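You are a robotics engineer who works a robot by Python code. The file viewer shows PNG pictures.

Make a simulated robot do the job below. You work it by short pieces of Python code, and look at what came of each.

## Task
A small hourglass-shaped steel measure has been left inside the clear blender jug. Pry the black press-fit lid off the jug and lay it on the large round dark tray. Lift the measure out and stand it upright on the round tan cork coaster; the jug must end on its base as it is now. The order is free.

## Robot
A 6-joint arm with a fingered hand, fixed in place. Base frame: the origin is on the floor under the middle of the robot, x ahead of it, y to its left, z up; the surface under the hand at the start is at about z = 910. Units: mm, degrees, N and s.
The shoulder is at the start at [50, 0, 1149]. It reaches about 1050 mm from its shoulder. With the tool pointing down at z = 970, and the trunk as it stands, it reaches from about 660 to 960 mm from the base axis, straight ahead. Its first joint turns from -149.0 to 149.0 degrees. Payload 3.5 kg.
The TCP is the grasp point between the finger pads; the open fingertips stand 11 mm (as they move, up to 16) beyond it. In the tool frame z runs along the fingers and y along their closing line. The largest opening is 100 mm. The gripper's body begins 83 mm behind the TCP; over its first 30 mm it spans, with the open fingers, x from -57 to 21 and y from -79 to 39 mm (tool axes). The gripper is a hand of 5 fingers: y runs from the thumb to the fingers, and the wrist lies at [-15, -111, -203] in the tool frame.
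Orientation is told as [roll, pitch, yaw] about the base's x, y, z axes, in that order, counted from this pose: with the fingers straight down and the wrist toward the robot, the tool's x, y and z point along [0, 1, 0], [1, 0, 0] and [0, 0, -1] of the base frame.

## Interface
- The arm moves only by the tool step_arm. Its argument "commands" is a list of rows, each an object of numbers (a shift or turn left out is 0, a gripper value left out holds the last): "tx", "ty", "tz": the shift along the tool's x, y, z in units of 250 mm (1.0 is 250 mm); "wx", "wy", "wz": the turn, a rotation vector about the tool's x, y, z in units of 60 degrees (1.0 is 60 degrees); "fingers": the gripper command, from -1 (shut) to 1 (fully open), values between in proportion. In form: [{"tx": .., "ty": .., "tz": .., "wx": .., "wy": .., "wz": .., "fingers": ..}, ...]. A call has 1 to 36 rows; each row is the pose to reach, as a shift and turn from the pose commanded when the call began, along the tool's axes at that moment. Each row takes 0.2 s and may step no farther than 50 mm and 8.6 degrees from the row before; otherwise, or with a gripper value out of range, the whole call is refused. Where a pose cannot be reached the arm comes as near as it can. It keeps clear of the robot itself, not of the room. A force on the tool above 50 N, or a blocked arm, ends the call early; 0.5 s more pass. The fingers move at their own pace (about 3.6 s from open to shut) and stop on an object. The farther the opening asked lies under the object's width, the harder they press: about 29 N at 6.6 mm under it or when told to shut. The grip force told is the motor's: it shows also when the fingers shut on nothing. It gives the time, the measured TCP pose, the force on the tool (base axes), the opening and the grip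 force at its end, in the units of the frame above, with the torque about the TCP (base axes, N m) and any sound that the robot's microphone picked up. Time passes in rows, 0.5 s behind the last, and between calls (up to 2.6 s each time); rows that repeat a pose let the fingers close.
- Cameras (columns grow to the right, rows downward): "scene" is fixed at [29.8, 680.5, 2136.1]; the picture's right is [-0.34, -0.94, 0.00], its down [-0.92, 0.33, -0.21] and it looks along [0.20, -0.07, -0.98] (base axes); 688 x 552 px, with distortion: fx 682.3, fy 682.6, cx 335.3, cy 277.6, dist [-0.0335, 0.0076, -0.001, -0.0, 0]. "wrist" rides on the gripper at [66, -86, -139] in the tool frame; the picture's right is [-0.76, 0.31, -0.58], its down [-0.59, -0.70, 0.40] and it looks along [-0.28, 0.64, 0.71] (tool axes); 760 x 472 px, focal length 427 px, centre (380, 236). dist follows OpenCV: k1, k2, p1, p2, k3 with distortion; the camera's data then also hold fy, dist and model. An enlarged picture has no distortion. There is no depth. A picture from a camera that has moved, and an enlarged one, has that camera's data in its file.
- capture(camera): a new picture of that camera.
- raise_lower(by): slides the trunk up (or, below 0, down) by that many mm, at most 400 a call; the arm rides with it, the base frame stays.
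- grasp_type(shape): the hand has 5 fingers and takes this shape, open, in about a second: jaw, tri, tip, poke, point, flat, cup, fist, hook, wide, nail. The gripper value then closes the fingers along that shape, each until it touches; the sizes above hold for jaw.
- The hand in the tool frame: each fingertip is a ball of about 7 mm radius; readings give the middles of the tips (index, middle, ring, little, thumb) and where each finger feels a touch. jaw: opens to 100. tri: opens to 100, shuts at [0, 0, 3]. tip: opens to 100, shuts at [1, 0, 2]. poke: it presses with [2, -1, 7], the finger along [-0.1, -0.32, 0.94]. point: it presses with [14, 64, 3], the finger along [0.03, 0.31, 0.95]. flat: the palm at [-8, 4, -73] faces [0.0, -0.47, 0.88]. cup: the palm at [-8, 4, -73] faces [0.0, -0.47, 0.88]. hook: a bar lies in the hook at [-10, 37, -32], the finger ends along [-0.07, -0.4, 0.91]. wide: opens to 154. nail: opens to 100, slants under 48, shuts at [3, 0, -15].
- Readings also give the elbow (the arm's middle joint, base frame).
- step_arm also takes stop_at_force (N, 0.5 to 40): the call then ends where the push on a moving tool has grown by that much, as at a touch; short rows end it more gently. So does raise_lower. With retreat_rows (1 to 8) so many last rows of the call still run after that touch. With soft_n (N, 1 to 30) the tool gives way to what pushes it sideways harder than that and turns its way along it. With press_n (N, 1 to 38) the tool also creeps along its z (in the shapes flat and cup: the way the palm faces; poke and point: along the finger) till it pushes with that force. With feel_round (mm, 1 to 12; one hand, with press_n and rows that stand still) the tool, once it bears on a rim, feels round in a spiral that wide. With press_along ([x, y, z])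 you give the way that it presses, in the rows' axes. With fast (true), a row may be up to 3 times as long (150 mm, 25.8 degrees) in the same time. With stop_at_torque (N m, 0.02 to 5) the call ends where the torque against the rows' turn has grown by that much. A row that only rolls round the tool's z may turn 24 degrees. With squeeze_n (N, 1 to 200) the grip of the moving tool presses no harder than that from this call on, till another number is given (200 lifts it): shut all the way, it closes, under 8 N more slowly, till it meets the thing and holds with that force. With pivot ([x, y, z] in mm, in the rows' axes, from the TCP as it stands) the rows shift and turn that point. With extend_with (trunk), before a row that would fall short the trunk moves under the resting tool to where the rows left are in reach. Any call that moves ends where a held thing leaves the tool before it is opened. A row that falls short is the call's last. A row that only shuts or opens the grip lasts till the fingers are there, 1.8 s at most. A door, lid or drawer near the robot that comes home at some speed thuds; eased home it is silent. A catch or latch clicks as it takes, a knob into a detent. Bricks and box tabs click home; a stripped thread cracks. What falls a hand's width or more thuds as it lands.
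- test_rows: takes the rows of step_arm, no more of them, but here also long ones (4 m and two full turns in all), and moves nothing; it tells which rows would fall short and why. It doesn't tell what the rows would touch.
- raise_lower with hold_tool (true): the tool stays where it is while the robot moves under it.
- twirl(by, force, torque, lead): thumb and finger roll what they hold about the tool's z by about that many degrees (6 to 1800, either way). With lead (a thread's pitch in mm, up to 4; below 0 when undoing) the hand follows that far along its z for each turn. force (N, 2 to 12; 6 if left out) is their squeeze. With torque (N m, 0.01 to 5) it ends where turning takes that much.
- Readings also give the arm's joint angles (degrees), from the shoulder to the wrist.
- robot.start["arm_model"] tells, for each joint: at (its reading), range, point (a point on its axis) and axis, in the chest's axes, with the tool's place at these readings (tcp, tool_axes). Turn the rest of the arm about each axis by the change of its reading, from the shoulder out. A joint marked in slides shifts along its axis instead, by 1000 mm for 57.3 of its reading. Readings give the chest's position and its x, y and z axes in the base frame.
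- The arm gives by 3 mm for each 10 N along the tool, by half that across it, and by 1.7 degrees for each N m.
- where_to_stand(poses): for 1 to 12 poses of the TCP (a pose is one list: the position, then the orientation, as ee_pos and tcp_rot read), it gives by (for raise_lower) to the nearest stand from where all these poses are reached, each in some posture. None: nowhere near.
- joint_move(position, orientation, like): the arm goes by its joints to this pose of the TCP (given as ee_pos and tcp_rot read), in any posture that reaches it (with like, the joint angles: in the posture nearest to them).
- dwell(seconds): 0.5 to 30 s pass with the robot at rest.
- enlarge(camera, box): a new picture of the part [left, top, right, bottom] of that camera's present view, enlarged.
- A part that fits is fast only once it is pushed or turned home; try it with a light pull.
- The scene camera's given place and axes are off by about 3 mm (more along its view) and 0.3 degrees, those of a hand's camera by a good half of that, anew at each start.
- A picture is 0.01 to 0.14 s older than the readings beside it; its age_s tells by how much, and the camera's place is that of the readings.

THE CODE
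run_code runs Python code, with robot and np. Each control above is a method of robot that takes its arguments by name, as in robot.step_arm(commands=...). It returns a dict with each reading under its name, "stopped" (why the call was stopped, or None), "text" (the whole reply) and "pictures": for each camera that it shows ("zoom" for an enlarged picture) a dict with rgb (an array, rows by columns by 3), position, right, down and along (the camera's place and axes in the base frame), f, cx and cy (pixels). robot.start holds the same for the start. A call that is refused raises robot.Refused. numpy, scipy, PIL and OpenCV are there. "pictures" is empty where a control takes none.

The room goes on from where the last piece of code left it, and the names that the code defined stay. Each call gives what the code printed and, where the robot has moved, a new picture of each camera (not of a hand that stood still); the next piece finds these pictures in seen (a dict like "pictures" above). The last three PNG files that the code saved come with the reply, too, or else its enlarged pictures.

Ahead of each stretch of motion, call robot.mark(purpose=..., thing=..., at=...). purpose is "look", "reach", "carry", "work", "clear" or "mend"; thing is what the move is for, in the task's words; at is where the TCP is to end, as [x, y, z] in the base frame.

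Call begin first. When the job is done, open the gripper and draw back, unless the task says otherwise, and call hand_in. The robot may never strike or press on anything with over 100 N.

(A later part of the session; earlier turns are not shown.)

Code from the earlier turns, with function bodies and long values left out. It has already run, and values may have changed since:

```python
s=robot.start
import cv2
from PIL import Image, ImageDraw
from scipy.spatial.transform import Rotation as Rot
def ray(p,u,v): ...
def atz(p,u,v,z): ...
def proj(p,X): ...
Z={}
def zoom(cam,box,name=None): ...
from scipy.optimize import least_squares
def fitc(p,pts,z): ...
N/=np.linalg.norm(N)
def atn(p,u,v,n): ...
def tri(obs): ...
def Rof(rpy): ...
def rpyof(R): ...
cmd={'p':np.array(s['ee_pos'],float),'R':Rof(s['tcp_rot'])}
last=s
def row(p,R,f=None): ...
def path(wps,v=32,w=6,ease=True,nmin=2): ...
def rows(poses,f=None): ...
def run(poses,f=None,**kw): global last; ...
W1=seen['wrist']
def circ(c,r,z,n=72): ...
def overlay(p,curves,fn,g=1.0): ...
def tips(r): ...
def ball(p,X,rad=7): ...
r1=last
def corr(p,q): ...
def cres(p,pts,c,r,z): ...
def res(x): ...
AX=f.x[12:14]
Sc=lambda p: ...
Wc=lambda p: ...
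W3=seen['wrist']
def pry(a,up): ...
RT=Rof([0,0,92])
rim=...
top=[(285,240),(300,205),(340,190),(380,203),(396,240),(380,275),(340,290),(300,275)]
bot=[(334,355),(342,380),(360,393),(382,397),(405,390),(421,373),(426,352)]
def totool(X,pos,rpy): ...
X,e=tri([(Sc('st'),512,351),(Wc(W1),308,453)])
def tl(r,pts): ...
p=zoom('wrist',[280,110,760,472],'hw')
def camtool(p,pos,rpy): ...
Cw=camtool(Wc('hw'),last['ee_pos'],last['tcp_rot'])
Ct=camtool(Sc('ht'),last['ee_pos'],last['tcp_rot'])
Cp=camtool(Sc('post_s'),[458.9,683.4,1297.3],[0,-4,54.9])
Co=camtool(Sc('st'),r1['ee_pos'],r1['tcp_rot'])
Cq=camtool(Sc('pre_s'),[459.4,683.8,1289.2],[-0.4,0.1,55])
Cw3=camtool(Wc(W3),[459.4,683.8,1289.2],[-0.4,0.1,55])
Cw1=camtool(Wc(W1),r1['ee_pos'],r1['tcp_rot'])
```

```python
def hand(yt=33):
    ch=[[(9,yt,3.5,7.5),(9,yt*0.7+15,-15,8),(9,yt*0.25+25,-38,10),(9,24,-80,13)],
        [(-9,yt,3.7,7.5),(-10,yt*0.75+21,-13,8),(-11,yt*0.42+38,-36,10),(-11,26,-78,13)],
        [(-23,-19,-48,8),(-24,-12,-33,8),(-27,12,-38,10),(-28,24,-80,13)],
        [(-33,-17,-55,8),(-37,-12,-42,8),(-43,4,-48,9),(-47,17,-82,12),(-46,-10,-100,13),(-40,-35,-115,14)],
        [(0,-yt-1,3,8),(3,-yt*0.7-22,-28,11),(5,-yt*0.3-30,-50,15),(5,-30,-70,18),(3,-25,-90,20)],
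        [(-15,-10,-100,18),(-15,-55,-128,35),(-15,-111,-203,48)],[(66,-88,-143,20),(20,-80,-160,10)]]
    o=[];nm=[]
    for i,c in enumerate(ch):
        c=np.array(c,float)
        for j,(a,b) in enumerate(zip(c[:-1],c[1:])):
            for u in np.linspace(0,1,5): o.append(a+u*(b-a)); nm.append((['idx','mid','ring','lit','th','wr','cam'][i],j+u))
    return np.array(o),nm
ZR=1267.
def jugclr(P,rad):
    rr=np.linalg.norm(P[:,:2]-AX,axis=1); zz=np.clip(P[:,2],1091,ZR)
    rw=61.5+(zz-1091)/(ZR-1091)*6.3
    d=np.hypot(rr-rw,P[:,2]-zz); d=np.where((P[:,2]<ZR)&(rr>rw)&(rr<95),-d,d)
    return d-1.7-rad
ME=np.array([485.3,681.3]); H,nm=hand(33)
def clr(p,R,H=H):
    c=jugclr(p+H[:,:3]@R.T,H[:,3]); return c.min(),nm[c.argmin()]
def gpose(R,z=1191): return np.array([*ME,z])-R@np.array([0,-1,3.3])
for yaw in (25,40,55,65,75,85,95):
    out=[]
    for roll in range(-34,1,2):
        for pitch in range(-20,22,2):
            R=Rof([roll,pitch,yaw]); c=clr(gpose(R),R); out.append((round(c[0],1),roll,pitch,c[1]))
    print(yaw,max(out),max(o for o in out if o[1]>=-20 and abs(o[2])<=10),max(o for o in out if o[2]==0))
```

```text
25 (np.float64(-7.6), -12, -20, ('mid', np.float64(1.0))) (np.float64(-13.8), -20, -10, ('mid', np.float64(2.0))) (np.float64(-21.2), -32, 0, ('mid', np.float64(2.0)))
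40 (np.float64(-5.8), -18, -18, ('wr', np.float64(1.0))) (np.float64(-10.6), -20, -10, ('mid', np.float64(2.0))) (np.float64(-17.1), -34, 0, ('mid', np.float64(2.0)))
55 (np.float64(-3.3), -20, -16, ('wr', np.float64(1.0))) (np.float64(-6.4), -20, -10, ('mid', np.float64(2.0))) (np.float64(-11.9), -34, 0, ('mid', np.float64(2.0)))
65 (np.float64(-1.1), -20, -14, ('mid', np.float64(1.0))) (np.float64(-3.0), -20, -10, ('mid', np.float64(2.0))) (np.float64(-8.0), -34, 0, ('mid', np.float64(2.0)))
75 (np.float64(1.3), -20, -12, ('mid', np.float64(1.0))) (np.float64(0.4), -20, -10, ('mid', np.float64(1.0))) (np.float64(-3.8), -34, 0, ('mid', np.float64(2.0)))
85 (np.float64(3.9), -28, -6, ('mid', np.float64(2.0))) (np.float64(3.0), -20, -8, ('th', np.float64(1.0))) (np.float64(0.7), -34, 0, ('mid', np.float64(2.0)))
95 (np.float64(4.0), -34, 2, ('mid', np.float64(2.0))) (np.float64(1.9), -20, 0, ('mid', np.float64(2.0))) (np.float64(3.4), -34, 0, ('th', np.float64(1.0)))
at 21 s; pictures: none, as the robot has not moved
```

```python
def mk(ch):
    o=[];nm=[]
    for k,c in ch.items():
        c=np.array(c,float)
        for j,(a,b) in enumerate(zip(c[:-1],c[1:])):
            for u in np.linspace(0,1,5): o.append(a+u*(b-a)); nm.append('%s%.1f'%(k,j+u))
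    return np.array(o),nm
def handtip(yt=33):
    return mk(dict(idx=[(1,yt,2.5,7.5),(3,yt*0.7+15,-15,8),(6,yt*0.25+25,-38,10),(9,24,-80,13)],
        mid=[(-10,-18,-40,8),(-10,-8,-26,8),(-11,16,-34,10),(-11,26,-78,13)],
        ring=[(-23,-19,-42,8),(-24,-10,-28,8),(-27,14,-36,10),(-28,24,-80,13)],
        lit=[(-33,-17,-48,8),(-37,-10,-36,8),(-43,6,-46,9),(-47,17,-82,12),(-46,-10,-100,13),(-40,-35,-115,14)],
        th=[(0,-yt-1,3,8),(3,-yt*0.7-22,-28,11),(5,-yt*0.3-30,-50,15),(5,-30,-70,18),(3,-25,-90,20)],
        wr=[(-15,-10,-100,18),(-15,-55,-128,35),(-15,-111,-203,48)],cam=[(66,-88,-143,20),(20,-80,-160,10)]))
H,nm=handtip(33)
for yaw in (45,55,65,70,75,80,85):
    print(yaw,[(roll,pitch,round(float(clr(gpose(Rof([roll,pitch,yaw])),Rof([roll,pitch,yaw]),H)[0]),1),clr(gpose(Rof([roll,pitch,yaw])),Rof([roll,pitch,yaw]),H)[1]) for roll in (-18,-22,-26) for pitch in (0,-4)])
for yaw in (65,75,85):
    o=[-24,0,yaw]; g=gpose(Rof(o))
    print(yaw,[robot.where_to_stand(poses=[[float(x) for x in q]])['by'] for q in ([*g,*o],[g[0]-15,g[1],1300,*o],[g[0]-35,g[1]-15,1385,*o],[331,543,1015,*o])])
```

```text
45 [(-18, 0, -1.4, 'idx1.0'), (-18, -4, -0.1, 'idx1.0'), (-22, 0, -1.2, 'idx1.0'), (-22, -4, 0.1, 'idx1.0'), (-26, 0, -1.0, 'idx1.0'), (-26, -4, 0.2, 'idx1.0')]
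55 [(-18, 0, 1.7, 'idx1.0'), (-18, -4, 3.0, 'idx1.0'), (-22, 0, 2.0, 'idx1.0'), (-22, -4, 3.3, 'idx1.0'), (-26, 0, 2.3, 'idx1.0'), (-26, -4, 3.5, 'idx1.0')]
65 [(-18, 0, 2.9, 'lit2.0'), (-18, -4, 4.0, 'lit2.0'), (-22, 0, 5.6, 'idx1.0'), (-22, -4, 6.8, 'idx1.0'), (-26, 0, 5.9, 'idx1.0'), (-26, -4, 7.0, 'idx0.0')]
70 [(-18, 0, 2.9, 'lit2.0'), (-18, -4, 3.8, 'lit2.0'), (-22, 0, 7.1, 'lit2.0'), (-22, -4, 8.1, 'lit2.0'), (-26, 0, 7.9, 'idx1.0'), (-26, -4, 8.6, 'idx0.0')]
75 [(-18, 0, 3.0, 'lit2.0'), (-18, -4, 3.7, 'lit2.0'), (-22, 0, 7.2, 'lit2.0'), (-22, -4, 8.0, 'lit2.0'), (-26, 0, 9.9, 'idx1.0'), (-26, -4, 8.3, 'wr1.0')]
80 [(-18, 0, 3.2, 'lit2.0'), (-18, -4, 3.7, 'lit2.0'), (-22, 0, 7.4, 'lit2.0'), (-22, -4, 7.3, 'th1.0'), (-26, 0, 9.6, 'th1.0'), (-26, -4, 7.8, 'th1.0')]
85 [(-18, 0, 3.5, 'lit2.0'), (-18, -4, 3.8, 'lit2.0'), (-22, 0, 6.9, 'th1.0'), (-22, -4, 5.0, 'th1.0'), (-26, 0, 7.3, 'th1.0'), (-26, -4, 5.5, 'th1.0')]
65 [0.0, 0.0, None, 0.0]
75 [0.0, 0.0, None, 0.0]
85 [0.0, 0.0, None, 0.0]
at 21 s; pictures: scene, wrist
```

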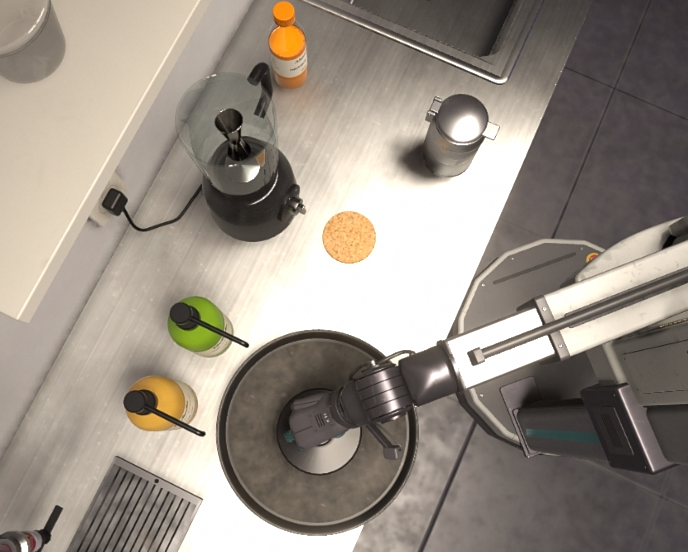

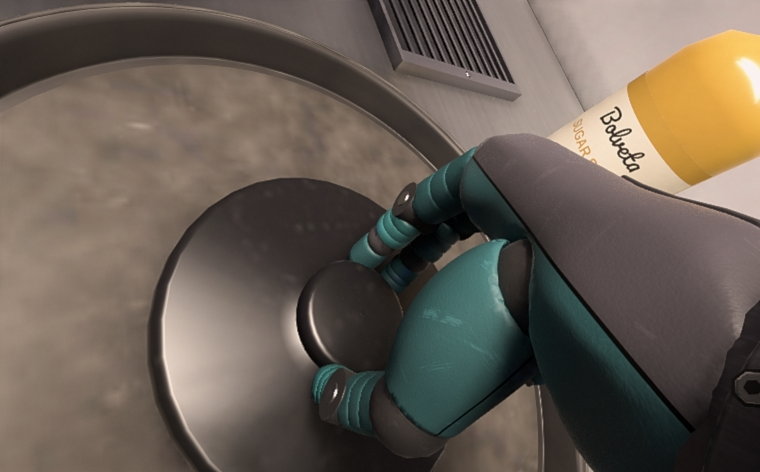

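```python
AM=s['arm_model']
def fk(q,dz=0):
    p=np.array(AM['tcp'],float); R=np.array(AM['tool_axes']).T
    for i in range(6,-1,-1):
        a=np.array(AM['axis'][i]); d=q[i]-AM['at'][i]
        if not a.any(): continue
        if AM['slides'][i]: p=p+a*d*1000/57.3
        else:
            M=Rot.from_rotvec(a/np.linalg.norm(a)*np.radians(d)).as_matrix(); c=np.array(AM['point'][i]); p=c+M@(p-c); R=M@R
    return p+np.array([-1.5,3,1149.2+dz]),R
def ik(p,R,dz=0,q0=(-58,115,15,0,-80,0)):
    def e(x):
        P,M=fk([x[0],x[1],0,*x[2:]],dz); return np.r_[P-p,200*Rot.from_matrix(M.T@R).as_rotvec()]
    return least_squares(e,q0).x
np.set_printoptions(precision=1,suppress=True)
o=[-24,0,75]; g=gpose(Rof(o))
for q in ([*g,*o],[g[0]-15,g[1],1300,*o],[g[0]-35,g[1]-15,1385,*o],[440,660,1385,-24,0,55],[440,660,1385,-24,0,40],[440,660,1385,-24,-8,65],[440,660,1385,-15,0,65],[331,543,1015,*o]):
    print(np.array(q),ik(np.array(q[:3]),Rof(q[3:])),ik(np.array(q[:3]),Rof(q[3:]),66),robot.where_to_stand(poses=[[float(x) for x in q]])['by'])
print(robot.test_rows(commands=rows([(np.array([100,690,1250]),Rof([-10,0,85])),(np.array([470,680,1300]),Rof(o)),(np.array([450,666,1340]),Rof(o)),(np.array([450,666,1385]),Rof(o))]))['text'])
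```

```text
[ 484.3  682.6 1194.   -24.     0.    75. ] [-60.2 109.   13.9 -10.1 -67.1 -22.6] [-60.2 103.9  12.8 -10.5 -62.  -21.6] 0.0
[ 469.3  682.6 1300.   -24.     0.    75. ] [-61.3 116.8  15.9 -10.4 -74.9 -23. ] [-61.3 112.2  14.3 -10.7 -70.3 -22.1] 0.0
[ 449.3  667.6 1385.   -24.     0.    75. ] [-62.2 123.2  17.2 -10.8 -81.3 -23.4] [-62.2 118.9  15.2 -10.9 -77.1 -22.6] None
[ 440  660 1385  -24    0   55] [-66.1 122.7  17.8 -25.8 -87.1  -4.2] [-66.1 118.4  15.8 -26.  -83.3  -2.4] None
[ 440  660 1385  -24    0   40] [-67.9 121.6  19.1 -34.8 -93.4   8.6] [-67.9 117.5  17.2 -34.7 -90.   10.9] None
[ 440  660 1385  -24   -8   65] [-64.5 123.2  15.3 -19.2 -76.3 -10.8] [-64.5 118.7  13.4 -19.6 -72.1  -9.2] 0.0
[ 440  660 1385  -15    0   65] [-61.8 123.7  17.4 -10.  -85.3 -11. ] [-61.8 119.5  15.4 -10.1 -81.2 -10.2] None
[ 331  543 1015  -24    0   75] [-67.6  96.6   0.7 -17.1 -56.7 -11.3] [-67.6  88.9   0.5 -18.9 -49.3  -8.3] 0.0
every row is in reach
fingertips at the last pose, as now bent (base frame): [[450.0, 693.0, 1378.0], [466.0, 688.0, 1386.0], [444.0, 646.0, 1445.0], [450.0, 648.0, 1455.0], [443.0, 635.0, 1383.0]]
at 21 s; pictures: scene, wrist
```

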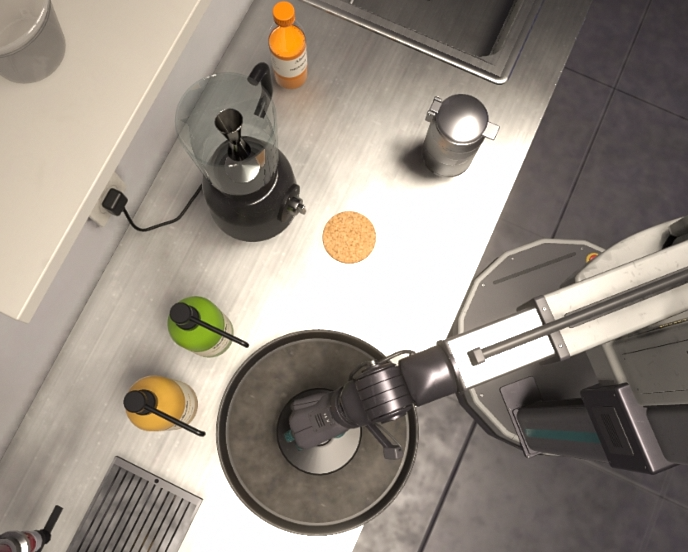

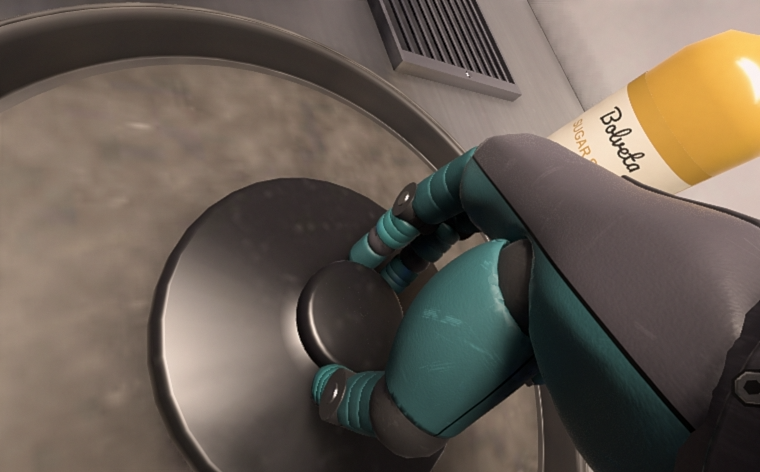

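```python
def shelfclr(p,R,H):
    P=p+H[:,:3]@R.T; n=P@N; o=[]
    for zt,nf,th in ((1500,819,25),(1550,794,23),(1600,770,21),(1650,745,19)):
        dn=np.maximum(nf-8-n,0); dz=np.maximum(np.maximum(zt-th-P[:,2],P[:,2]-zt),0); o.append((np.hypot(dn,dz)-H[:,3]).min())
    return np.array(o)
P0=cmd['p'].copy(); up=P0+[4,-4,60]
robot.mark(purpose='clear',thing='black press-fit lid',at=up.tolist())
ps=[(P0,RT)]+path([(up,RT)],v=20)
r=run(ps,[0.36]+list(np.linspace(0.45,0.8,len(ps)-1)))
RG=Rof([-24,-2,74]); PG=gpose(RG)
robot.mark(purpose='reach',thing='hourglass-shaped steel measure',at=PG.tolist())
r=robot.grasp_type(shape='tip'); last=r; print(r['text'])
p=zoom('scene',[270,365,405,473],'ht2'); r_ht2=r
```

```text
clock: 23.1
ee_pos: [24.7, 709.7, 1009.9]
tcp_rot: [0.2, -0.1, 91.8]
ft_force: [-0.3, -0.7, 0.1]
wrist_torque: [0.0, 0.03, -0.01]
gripper_width: 88.2
grip_force: 0.0
shape: tri
fingertips: [[8.7, 50.8, 2.1], [-9.0, 50.9, 3.6], [-23.8, -16.0, -41.1], [-32.3, -16.3, -48.7], [-0.6, -51.2, 3.3]]
joint angles: [-90.4, 96.2, 0.0, 6.8, 1.3, -59.0, -1.6]
elbow: [48.4, 495.9, 1202.5]
joints allow a turn about the tool's z of: [30.0, -60.0]
trunk travel left (down, up): [-644.0, 66.0]
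chest position: [-1.9, 2.0, 1146.7]
chest axes: [[1.0, 0.0, 0.0019], [0.0, 1.0, -0.0021], [-0.0019, 0.0021, 1.0]]
clock: 24.0
ee_pos: [24.6, 709.7, 1009.8]
tcp_rot: [0.2, -0.1, 91.8]
ft_force: [-0.4, 0.6, 0.0]
wrist_torque: [0.02, -0.04, 0.03]
gripper_width: 99.4
grip_force: 0.1
shape: tip
fingertips: [[1.0, 56.0, -1.7], [-8.3, -11.2, -29.2], [-23.8, -16.0, -41.1], [-32.3, -16.3, -48.7], [-0.8, -57.2, 2.6]]
joint angles: [-90.4, 96.2, 0.0, 6.8, 1.3, -59.0, -1.6]
elbow: [48.4, 495.9, 1202.5]
trunk travel left (down, up): [-644.0, 66.0]
chest position: [-2.0, 2.0, 1146.7]
chest axes: [[1.0, 0.0, 0.0019], [0.0, 1.0, -0.0021], [-0.0019, 0.0021, 1.0]]
at 24 s; pictures: scene, wrist, 078_zoom.png
```

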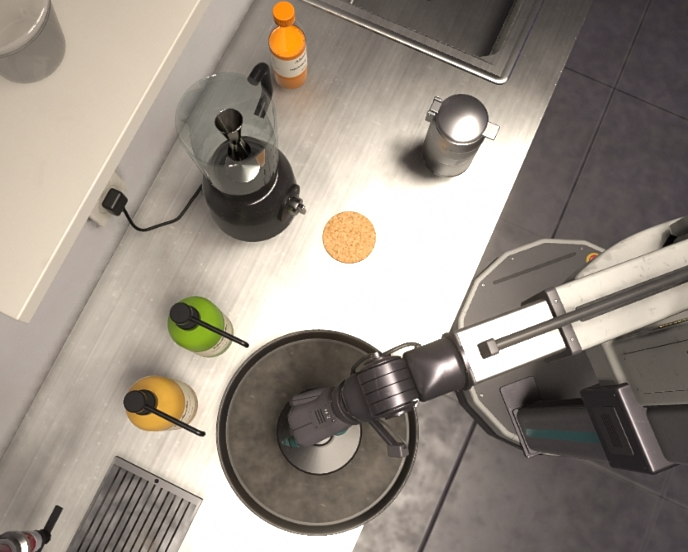

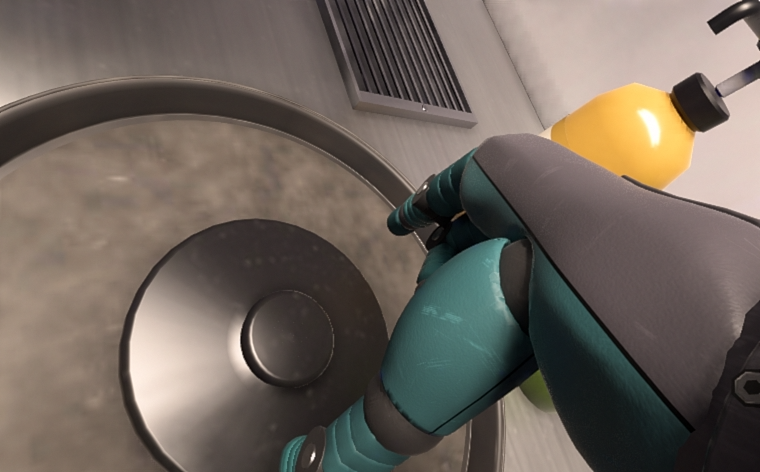

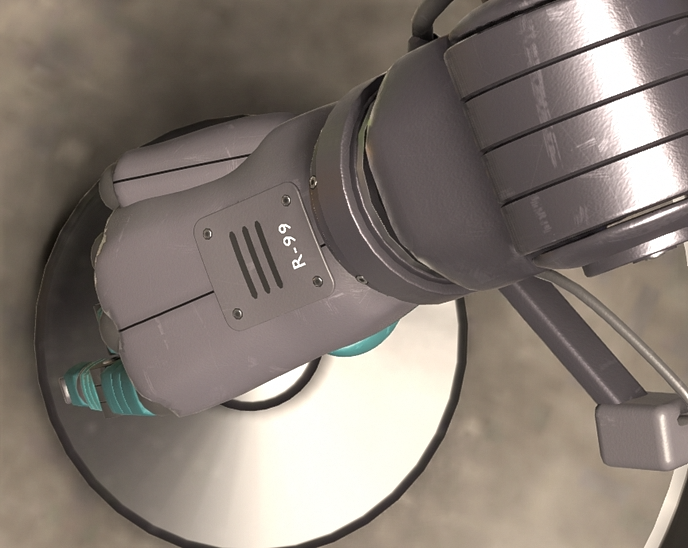

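```python
H,nm=handtip(34)
best=[]
for dx in range(-40,11,5):
    for dy in range(-10,21,5):
        E=PG+[dx,dy,100]
        cs=[clr(PG+(E-PG)*u,RG,H)[0] for u in np.linspace(0,1,21)]
        best.append((round(float(np.mean(np.minimum(cs,12))),2),round(float(min(cs)),1),dx,dy))
print(sorted(best)[::-1][:8])
_,_,dx,dy=max(best); E=PG+[dx,dy,100]
print([ (round(float(clr(PG+(E-PG)*u,RG,H)[0]),1),clr(PG+(E-PG)*u,RG,H)[1]) for u in np.linspace(0,1,11)])
ps=path([([62,690,1165],Rof([-4,0,89])),([200,668,1295],Rof([-13,-1,83])),([370,672,1320],Rof([-21,-2,77])),(E,RG)],v=38)
print(len(ps),E,robot.test_rows(commands=rows(ps+[(PG,RG)]))['text'])
print([round(float(clr(p,R,H)[0])) for p,R in ps]); print(np.min([shelfclr(p,R,H) for p,R in ps],0))
print(min((np.linalg.norm(p+handtip(56)[0][:,:3]@R.T-np.array([171,765,1165]),axis=1)-H[:,3]).min() for p,R in ps))
```

```text
[(11.71, 9.0, -40, 10), (11.68, 9.0, -30, 5), (11.67, 9.0, -35, 10), (11.65, 9.0, -25, 5), (11.61, 9.0, -30, 10), (11.58, 9.0, -20, 5), (11.57, 9.0, -40, 15), (11.51, 9.0, -25, 10)]
[(9.0, 'idx0.0'), (11.0, 'idx1.0'), (12.4, 'th1.0'), (12.5, 'th2.0'), (12.1, 'th1.8'), (12.1, 'th1.2'), (12.9, 'th1.0'), (16.0, 'idx1.0'), (19.3, 'idx0.5'), (22.7, 'idx0.0'), (27.7, 'idx0.0')]
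21 [ 444.3  692.5 1294. ] every row is in reach
fingertips at the last pose, as now bent (base frame): [[498.0, 735.0, 1197.0], [478.0, 672.0, 1225.0], [485.0, 664.0, 1241.0], [489.0, 662.0, 1252.0], [470.0, 626.0, 1190.0]]
[309, 308, 304, 297, 289, 279, 267, 251, 231, 208, 187, 166, 145, 114, 84, 61, 46, 40, 30, 27, 28]
[ 57.9  73.5  86.8 115. ]
86.94330063350169
at 24 s; pictures: scene, wrist
```

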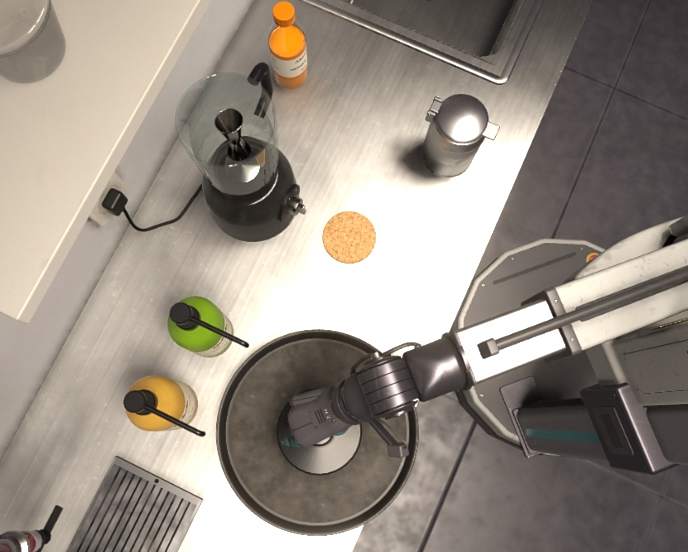

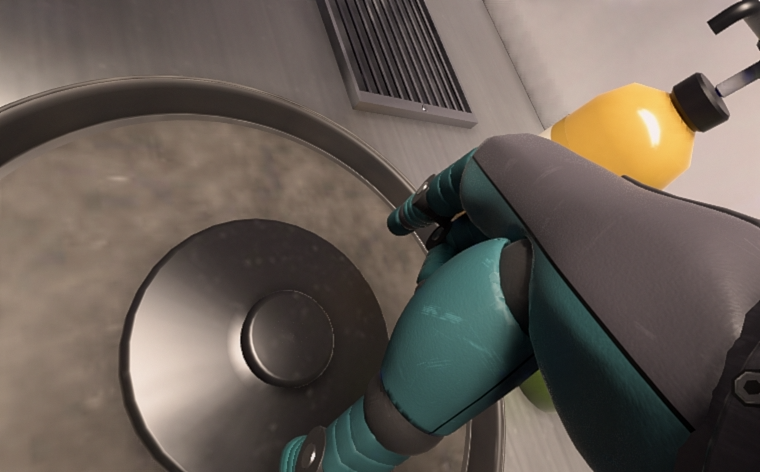

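```python
E=PG+[-33,8,100]
ps=path([([62,690,1165],Rof([-4,0,89])),([200,672,1295],Rof([-13,-1,83])),([370,678,1320],Rof([-21,-2,77])),(E,RG)],v=38)
r=run(ps,list(np.clip(np.linspace(0.95,-0.25,len(ps)),0.08,1)))
rE=r; print(tips(r))
p=zoom('wrist',[100,200,460,472],'we'); p=zoom('scene',[155,30,305,190],'se')
```

```text
clock: 29.0
ee_pos: [450.6, 690.9, 1294.1]
tcp_rot: [-24.0, -1.9, 73.8]
ft_force: [-0.9, 0.5, 0.3]
wrist_torque: [0.0, 0.03, 0.01]
gripper_width: 54.3
grip_force: 0.1
shape: tip
fingertips: [[0.2, 33.9, 3.9], [-8.5, -12.0, -32.1], [-24.1, -17.1, -40.8], [-33.4, -15.6, -48.0], [-0.2, -34.8, 3.5]]
joint angles: [-63.0, 116.6, 0.0, 15.2, -12.1, -73.2, -19.7]
elbow: [313.9, 513.0, 1441.0]
joints allow a turn about the tool's z of: [90.0, -40.0]
trunk travel left (down, up): [-644.0, 66.0]
chest position: [-1.2, 1.3, 1149.1]
chest axes: [[1.0, 0.0, 0.0012], [0.0, 1.0, -0.0021], [-0.0012, 0.0021, 1.0]]
[[ 461.4  723.2 1291.6]
 [ 441.9  679.8 1326.5]
 [ 450.6  671.5 1340.6]
 [ 456.3  671.  1351. ]
 [ 442.5  657.2 1289.8]]
at 29 s; pictures: scene, wrist, 083_zoom.png, 084_zoom.png
```

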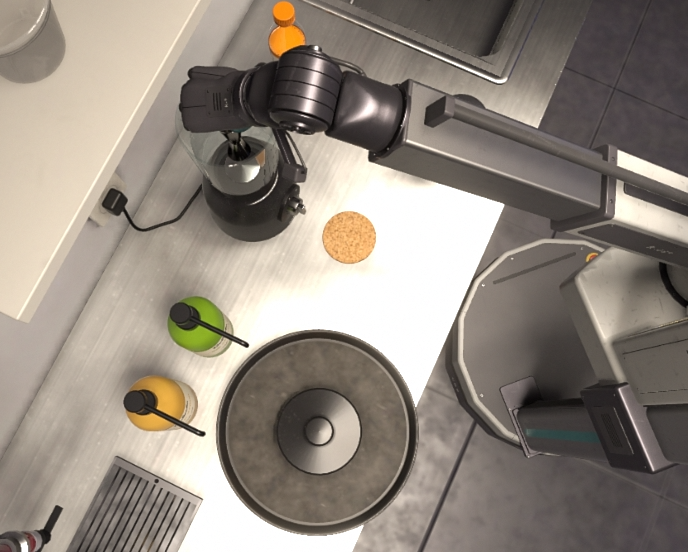

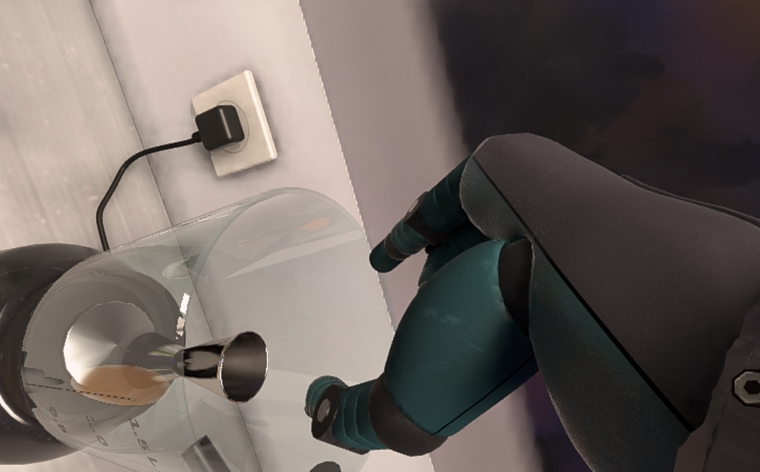

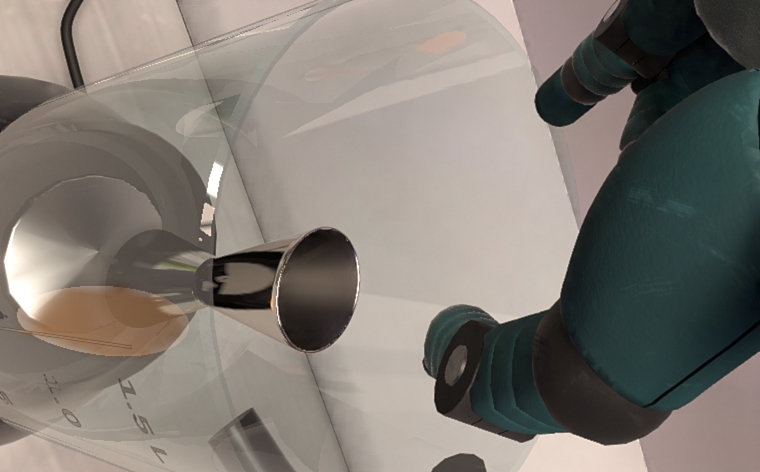

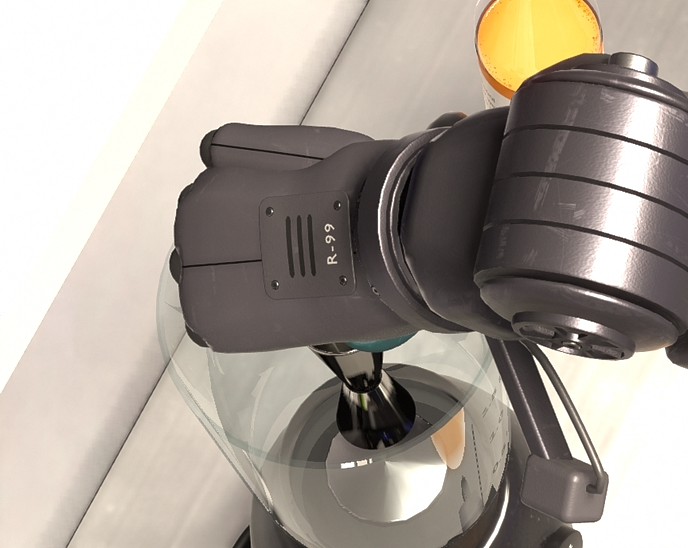

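```python
WE=seen['wrist']
tw=[(326,226),(347,235),(359,262),(360,295),(348,327),(330,346),(310,353),(290,346),(277,322),(274,290),(284,258),(303,234)]
for z in range(1190,1216,4): print(z,fitc(Wc('we'),tw,z),fitc(Sc('in1'),top,z)[0])
overlay(Wc(WE),[circ(AX,69.5,ZR),circ(ME,20.7,1202),circ(ME,19.3,1091),circ(AX,29.4,1091)]+[ball(Wc(WE),X) for X in tips(last)[[0,4]]],'a.png',0.9)
overlay(Wc('we'),[circ(AX,69.5,ZR),circ(ME,20.7,1202),circ(ME,19.3,1091),circ(AX,29.4,1091)]+[ball(Wc(WE),X) for X in tips(last)[[0,4]]],'b.png',0.9)
```

```text
1190 (array([487.3, 680. ,  19.3]), np.float64(1.0757648834659683)) [491.1 681.   21. ]
1194 (array([484. , 679.1,  19. ]), np.float64(1.0547833718368764)) [489.2 681.   20.9]
1198 (array([480.6, 678.3,  18.6]), np.float64(1.0338018598464451)) [487.2 681.   20.8]
1202 (array([477.3, 677.4,  18.2]), np.float64(1.0128203481379643)) [485.3 681.   20.7]
1206 (array([473.9, 676.6,  17.8]), np.float64(0.9918388362655186)) [483.3 681.   20.6]
1210 (array([470.6, 675.8,  17.4]), np.float64(0.9708573244020897)) [481.4 681.   20.5]
1214 (array([467.2, 674.9,  17.1]), np.float64(0.9498758124665763)) [479.4 681.   20.5]
at 29 s; pictures: a.png, b.png
```

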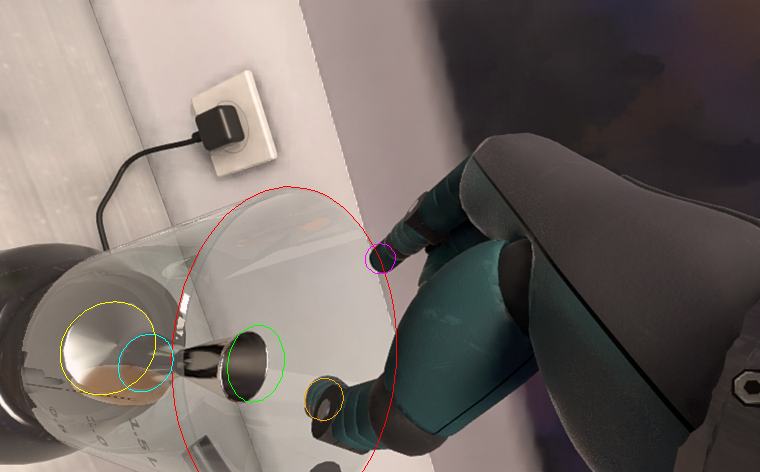

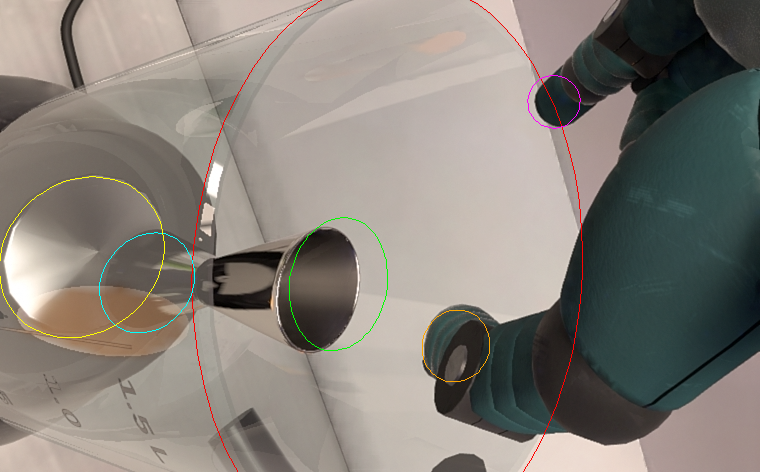

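```python
p=zoom('wrist',[110,305,290,425],'wm2')
p=zoom('wrist',[150,175,410,340],'wr1')
p=zoom('wrist',[150,310,410,472],'wr2')
def stretch(p,fn):
    a=p['rgb'].astype(np.uint8); l=cv2.cvtColor(a,cv2.COLOR_RGB2LAB); l[...,0]=cv2.createCLAHE(4.0,(4,4)).apply(l[...,0]); Image.fromarray(cv2.cvtColor(l,cv2.COLOR_LAB2RGB)).save(fn)
stretch(Z['wm2'],'a.png');stretch(Z['wr1'],'b.png');stretch(Z['wr2'],'c.png')
```

```text
at 29 s; pictures: a.png, b.png, c.png
```

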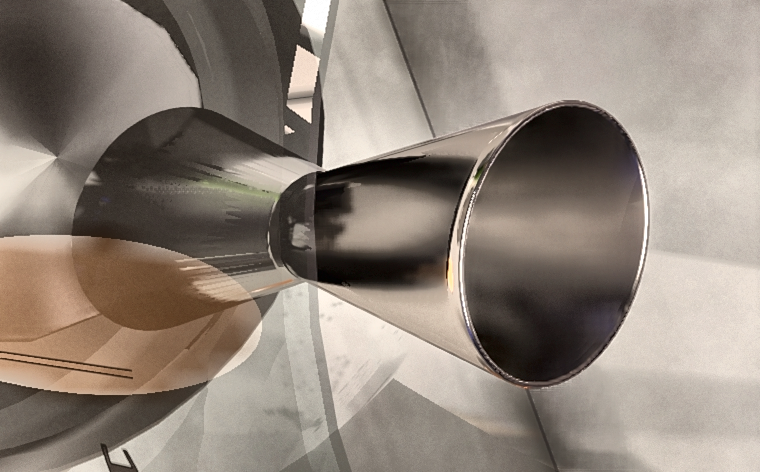

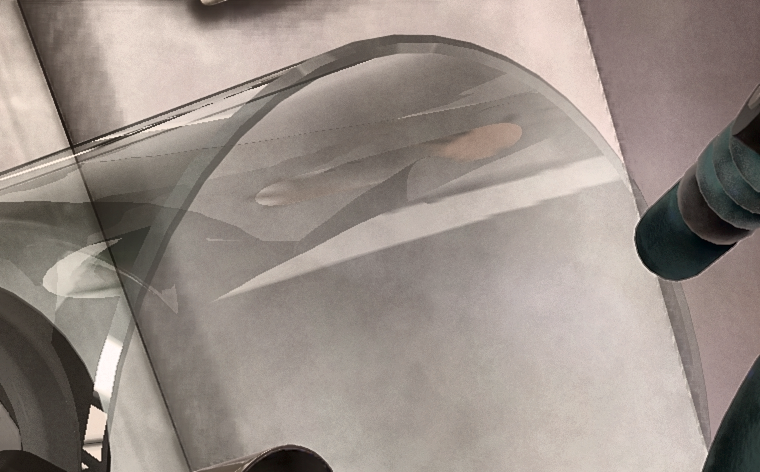

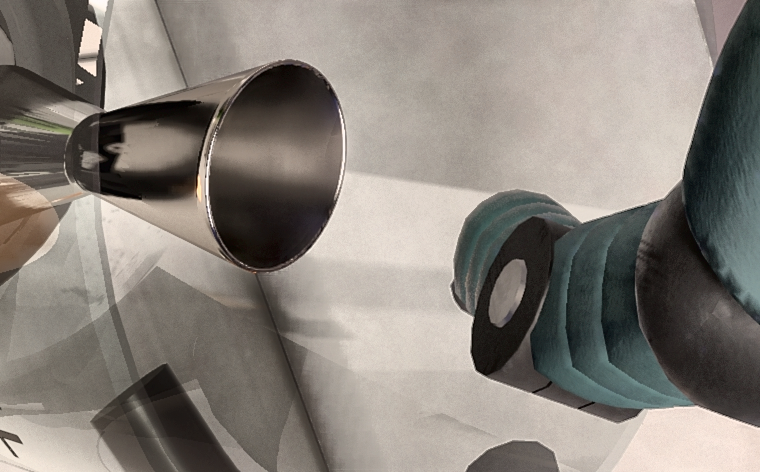

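```python
tw2=[(575,100),(610,111),(636,145),(650,215),(644,265),(622,325),(580,372),(535,389),(495,374),(468,330),(458,265),(470,200),(497,148),(535,112)]
bw2=[(190,107),(150,115),(110,147),(84,185),(72,240),(82,285),(110,318),(150,330)]
ts2=[(305,81),(350,92),(380,120),(390,155),(380,192),(350,220),(305,231),(258,220),(228,193),(219,158),(230,120),(260,93)]
bs2=[(296,335),(302,360),(325,383),(360,394),(400,386),(426,362),(436,330)]
bw1=[(422,255),(432,285),(460,308),(495,318),(525,313)]
def pres(p,pts,c,a,r):
    o=[]
    for u,v in pts:
        O,d=ray(p,u,v); X=O+d*((c-O)@a)/(d@a); o.append(np.linalg.norm(X-c)-r)
    return o
def rs(x):
    b,t=x[:3],x[3:6]; a=(t-b)/np.linalg.norm(t-b)
    return pres(Wc('wm2'),tw2,t,a,x[7])+pres(Sc('in2'),ts2,t,a,x[7])+pres(Wc('wm2'),bw2,b,a,x[6])+pres(Sc('in2'),bs2,b,a,x[6])+pres(Wc('wm'),bw1,b,a,x[6])
f=least_squares(rs,[486,681,1091,496,681,1179,19,21]); MB,MT=f.x[:3],f.x[3:6]; MA=(MT-MB)/np.linalg.norm(MT-MB); ML=np.linalg.norm(MT-MB)
print(f.x,np.abs(f.fun).max(),ML,np.degrees(np.arccos(MA[2])))
ri1=[(110,425),(120,360),(145,290),(190,205),(250,125),(320,75),(410,53),(480,62),(550,98),(605,155),(680,360)]
ri2=[(100,200),(108,270),(130,360),(165,440)]
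ro1=[(410,35),(480,46),(550,82),(612,145),(690,310),(705,370)]
for z in (1260,1263,1266,1269,1272):
    P=np.array([atz(Wc('wr1'),u,v,z)[:2] for u,v in ri1]+[atz(Wc('wr2'),u,v,z)[:2] for u,v in ri2])
    q=least_squares(lambda q:np.linalg.norm(P-q[:2],axis=1)-q[2],[*AX,65]); print(z,q.x,np.abs(q.fun).max(),cres(Wc('wr1'),ro1,q.x[:2],0,z),fitc(Sc('in1'),rim,z)[0])
print('hub apex',tri([(Wc('wm2'),56,156),(Sc('in2'),383,413),(Wc('wm'),388,232)]))
def circ3(c,a,r):
    u=np.cross(a,[0,1,0]);u/=np.linalg.norm(u);v=np.cross(a,u);t=np.linspace(0,2*np.pi,50);return c+r*(np.outer(np.cos(t),u)+np.outer(np.sin(t),v))
cs=[circ3(MB,MA,f.x[6]),circ3(MT,MA,f.x[7]),circ3(MB+MA*40,MA,8.7)]
overlay(Wc('wm2'),cs,'a.png');overlay(Sc('in2'),cs,'b.png')
overlay(Wc(WE),[circ(AX,69,1266),circ(AX,66,1180),circ(AX,63,1100)],'c.png')
```

```text
[ 483.1  681.7 1094.2  495.7  681.6 1180.6   19.2   21.6] 1.329748433516965 87.29308399378151 8.307428179992531
1260 [464.1 688.2  68. ] 2.1579181769754143 [70.8 71.4 72.4 73.2 74.3 75.2] [461.6 684.1  70. ]
1263 [460.7 687.   66.5] 2.1099962572189668 [69.2 69.8 70.8 71.5 72.6 73.6] [460.1 684.1  69.8]
1266 [457.4 685.9  65. ] 2.0620742858288352 [67.7 68.2 69.2 69.9 71.  71.9] [458.6 684.   69.5]
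1269 [454.1 684.8  63.5] 2.0141522948109554 [66.1 66.6 67.6 68.3 69.3 70.2] [457.1 684.   69.3]
1272 [450.8 683.6  62. ] 1.9662303459225896 [64.5 65.  66.  66.7 67.7 68.6] [455.7 684.   69.1]
hub apex (array([ 457.7,  684.7, 1096.5]), [np.float64(1.2252823430869937), np.float64(0.3731522796173954), np.float64(1.4659964310514455)])
at 29 s; pictures: a.png, b.png, c.png
```

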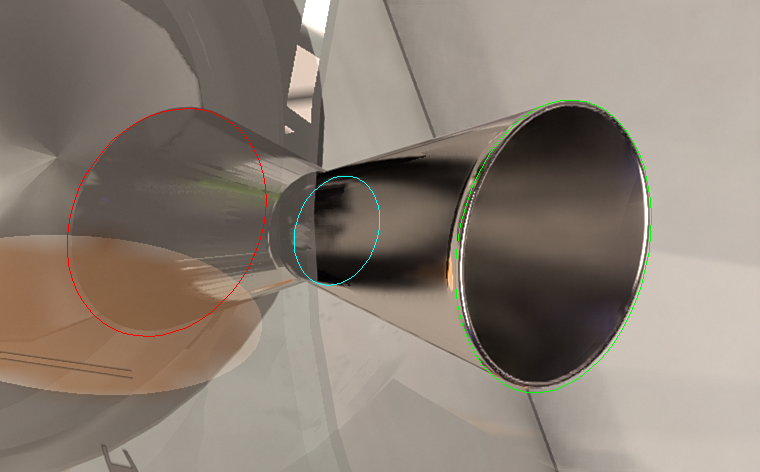

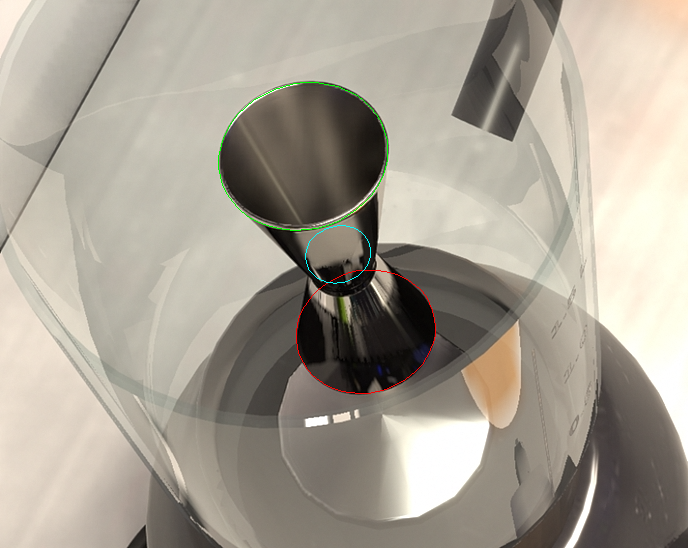

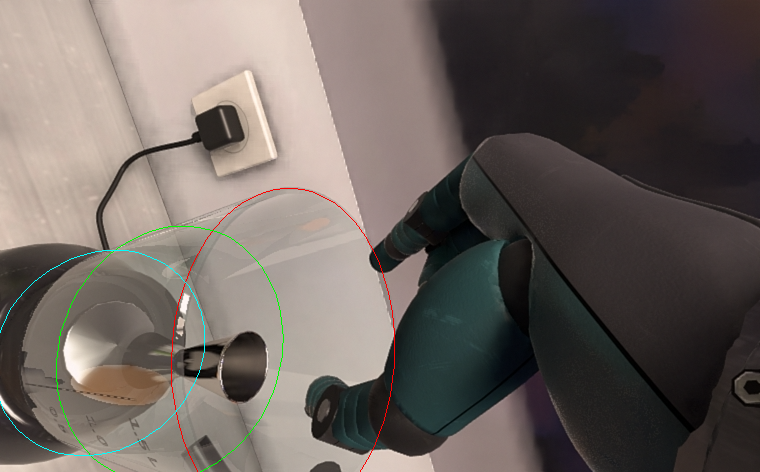

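```python
AXJ=np.array([458.5,685.2]); ZR=1265.5
def jugclr(P,rad):
    rr=np.linalg.norm(P[:,:2]-AXJ,axis=1); zz=np.clip(P[:,2],1091,ZR-1)
    rw=61+(zz-1091)/(ZR-1091)*6.5
    d=np.hypot(rr-rw,P[:,2]-zz); d=np.where((P[:,2]<ZR)&(rr>rw)&(rr<90),-d,d)
    return d-2-rad
def handtip(yt=33):
    H,nm=mk(dict(idx=[(0.3,yt,3.8,7.2),(3,yt*0.7+15,-15,8),(6,yt*0.25+25,-38,10),(9,24,-80,13)],
        mid=[(-8.5,-12,-32,8),(-10,6,-22,8),(-11,26,-34,10),(-11,26,-78,13)],
        ring=[(-24,-17,-41,8),(-25,-4,-28,8),(-27,18,-36,10),(-28,24,-80,13)],
        lit=[(-33,-16,-48,8),(-37,-6,-36,8),(-43,10,-46,9),(-47,17,-82,12),(-46,-10,-100,12),(-38,-35,-115,13)],
        th=[(0,-yt-1,3.5,7.8),(3,-yt*0.7-22,-28,11),(5,-yt*0.3-30,-50,15),(5,-30,-70,18),(3,-25,-90,19)],
        heel=[(-15,-10,-100,18),(-15,-55,-128,30)],side=[(9,24,-80,13),(6,-15,-105,14),(0,-45,-120,17)],cam=[(66,-88,-143,20),(20,-80,-160,10)]))
    a=np.array([0,.6,.8]);b=np.array([0,.8,-.6]);ex=[]
    for sdist,rad in ((98,32),(85,33),(70,33),(50,35),(25,42),(0,45),(-30,35)):
        for t in np.linspace(0,2*np.pi,24,endpoint=False):
            ex.append([*(np.array([-15,-111,-203])+sdist*a+(rad-2)*(np.cos(t)*np.array([1,0,0])+np.sin(t)*b)),2]); nm.append('fl%d'%sdist)
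    return np.vstack([H,ex]),nm
H,nm=handtip(32)
def gpose(R,dep=7):
    sk=abs(R[:,1]@MA)*26
    return MT-MA*(dep+sk)-R@np.array([0,-0.5,3.6])
for yaw in (65,70,75,80,85,90):
    for pitch in (0,4,8,12):
        out=[]
        for roll in range(-36,-15,1):
            R=Rof([roll,pitch,yaw]); c=clr(gpose(R),R,H); out.append((round(float(c[0]),1),roll,c[1],round(float(np.degrees(np.arcsin(R[:,1]@MA))),1)))
        print(yaw,pitch,max(out))
Rn=Rof(last['tcp_rot'])
overlay(Sc('se'),[ball(Sc('se'),np.array(last['ee_pos'])+Rn@h[:3],h[3]) for h in H[::2]],'a.png',0.8)
H34,_=handtip(34)
overlay(Wc(WE),[ball(Wc(WE),np.array(last['ee_pos'])+Rn@h[:3],h[3]) for h,n in zip(H34,nm) if n[:2] in('id','mi','th','ri') and n.endswith('.0')],'b.png',0.6)
```

```text
65 0 (-1.1, -26, 'idx0.0', 3.4)
65 4 (-1.2, -29, 'idx0.0', -0.5)
65 8 (-1.0, -36, 'idx1.0', -4.5)
65 12 (-2.4, -35, 'idx3.0', -8.5)
70 0 (0.6, -27, 'idx0.0', 2.8)
70 4 (0.6, -29, 'idx0.0', -1.2)
70 8 (0.8, -31, 'idx1.0', -5.2)
70 12 (0.6, -35, 'ring3.0', -9.1)
75 0 (2.4, -28, 'lit2.0', 2.1)
75 4 (2.5, -30, 'idx0.0', -1.9)
75 8 (2.7, -32, 'idx0.0', -5.9)
75 12 (3.1, -35, 'idx0.0', -9.8)
80 0 (2.8, -28, 'heel1.0', 1.4)
80 4 (4.5, -31, 'fl98', -2.6)
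80 8 (4.7, -33, 'idx0.0', -6.6)
80 12 (5.1, -35, 'idx0.0', -10.5)
85 0 (2.4, -27, 'lit2.0', 0.6)
85 4 (4.7, -30, 'lit2.0', -3.3)
85 8 (5.5, -32, 'lit2.0', -7.3)
85 12 (5.8, -34, 'lit2.0', -11.2)
90 0 (1.0, -28, 'th1.0', -0.1)
90 4 (3.2, -30, 'th1.0', -4.0)
90 8 (3.8, -30, 'th0.0', -8.0)
90 12 (4.3, -31, 'lit2.0', -12.0)
at 29 s; pictures: a.png, b.png
```

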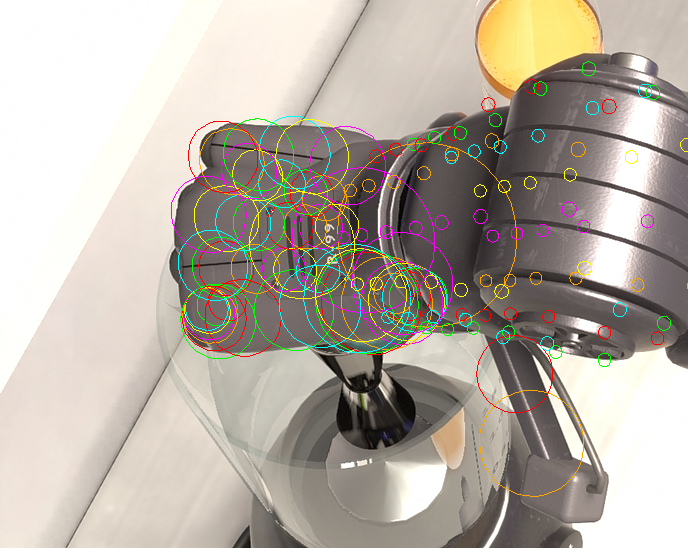

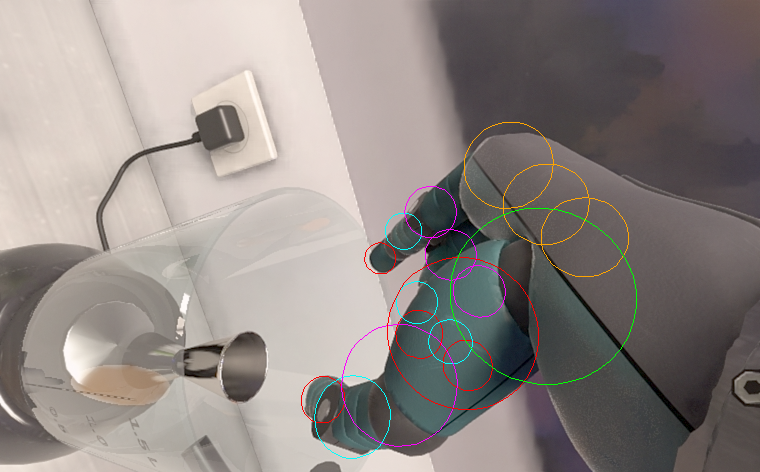

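```python
H,nm=handtip(32.3)
RG2=Rof([-31,5,83]); PG2=gpose(RG2,7.5); print(PG2,clr(PG2,RG2,H))
c=jugclr(PG2+H[:,:3]@RG2.T,H[:,3]); print(sorted([(round(float(x),1),n) for x,n in zip(c,nm)])[:25])
for h in (0,10,20,30,40,50,60,70,80):
    o=[(round(float(clr(PG2+[dx,dy,h],RG2,H)[0]),1),dx,dy) for dx in range(-40,8,1) for dy in range(-8,16,1)]
    print(h,max(o))
```

```text
[ 492.6  682.6 1174.4] (np.float64(4.378671554620093), 'fl98')
[(4.4, 'fl98'), (5.1, 'fl98'), (5.1, 'lit2.0'), (5.1, 'lit2.0'), (5.3, 'fl98'), (5.6, 'idx0.0'), (5.7, 'heel1.0'), (6.2, 'th0.0'), (6.5, 'idx0.2'), (6.5, 'lit1.8'), (7.2, 'idx0.5'), (7.2, 'lit2.2'), (7.4, 'fl98'), (7.5, 'th0.2'), (7.6, 'idx0.8'), (7.6, 'lit1.5'), (7.7, 'fl98'), (7.7, 'th1.0'), (7.7, 'th1.0'), (7.8, 'idx1.0'), (7.8, 'idx1.0'), (8.1, 'th0.5'), (8.2, 'th0.8'), (8.3, 'lit1.2'), (8.4, 'ring2.0')]
0 (5.0, -6, 7)
10 (11.4, -10, 2)
20 (11.7, -9, 2)
30 (12.1, -10, 2)
40 (12.9, -11, 2)
50 (14.1, -15, 3)
60 (14.7, -19, 4)
70 (15.4, -21, 4)
80 (17.6, -20, 2)
at 29 s; pictures: none, as the robot has not moved
```

```python
P22=PG2+[-10,2,22]
ps=path([(PG2+[-21,4,62],RG2),(P22,RG2)],v=8,w=3,ease=False)
cl=[round(float(clr(p,R,H)[0])) for p,R in ps]; print(cl)
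t=robot.test_rows(commands=rows(ps+[(PG2,RG2)])); print(t['text'])
if t['text'].startswith('every row') and min(cl)>8:
    robot.mark(purpose='reach',thing='hourglass-shaped steel measure',at=PG2.tolist())
    r=run(ps,0.01,stop_at_force=3); print(tips(r))
    p=zoom('wrist',[200,230,460,440],'wg')
    overlay(Wc(p),cs+[ball(Wc(p),X) for X in tips(last)[[0,4]]],'a.png',0.8)
```

```text
[27, 24, 20, 17, 15, 15, 15, 14, 14, 12, 11, 11, 12]
every row is in reach
fingertips at the last pose, as now bent (base frame): [[499.0, 715.0, 1169.0], [483.0, 674.0, 1208.0], [491.0, 670.0, 1224.0], [495.0, 671.0, 1234.0], [490.0, 647.0, 1176.0]]
clock: 33.5
ee_pos: [483.2, 684.5, 1197.3]
tcp_rot: [-31.0, 4.9, 83.0]
ft_force: [0.0, 0.0, -0.2]
wrist_torque: [0.03, -0.01, 0.01]
gripper_width: 51.9
grip_force: 0.0
shape: tip
fingertips: [[-0.1, 32.2, 3.5], [-8.5, -12.0, -32.1], [-24.1, -17.1, -40.8], [-32.8, -15.9, -49.6], [-0.1, -33.5, 2.8]]
joint angles: [-61.0, 109.4, 0.0, 14.0, -11.0, -67.9, -33.5]
elbow: [336.0, 515.4, 1357.1]
joints allow a turn about the tool's z of: [120.0, -40.0]
trunk travel left (down, up): [-644.0, 66.0]
chest position: [-1.0, 1.3, 1149.1]
chest axes: [[1.0, 0.0, 0.0011], [0.0, 1.0, -0.0021], [-0.0011, 0.0021, 1.0]]
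[[ 489.   715.9 1191.6]
 [ 472.9  676.5 1230.1]
 [ 481.3  671.7 1246. ]
 [ 484.4  673.5 1257.8]
 [ 480.6  651.  1197.8]]
at 34 s; pictures: scene, wrist, a.png
```

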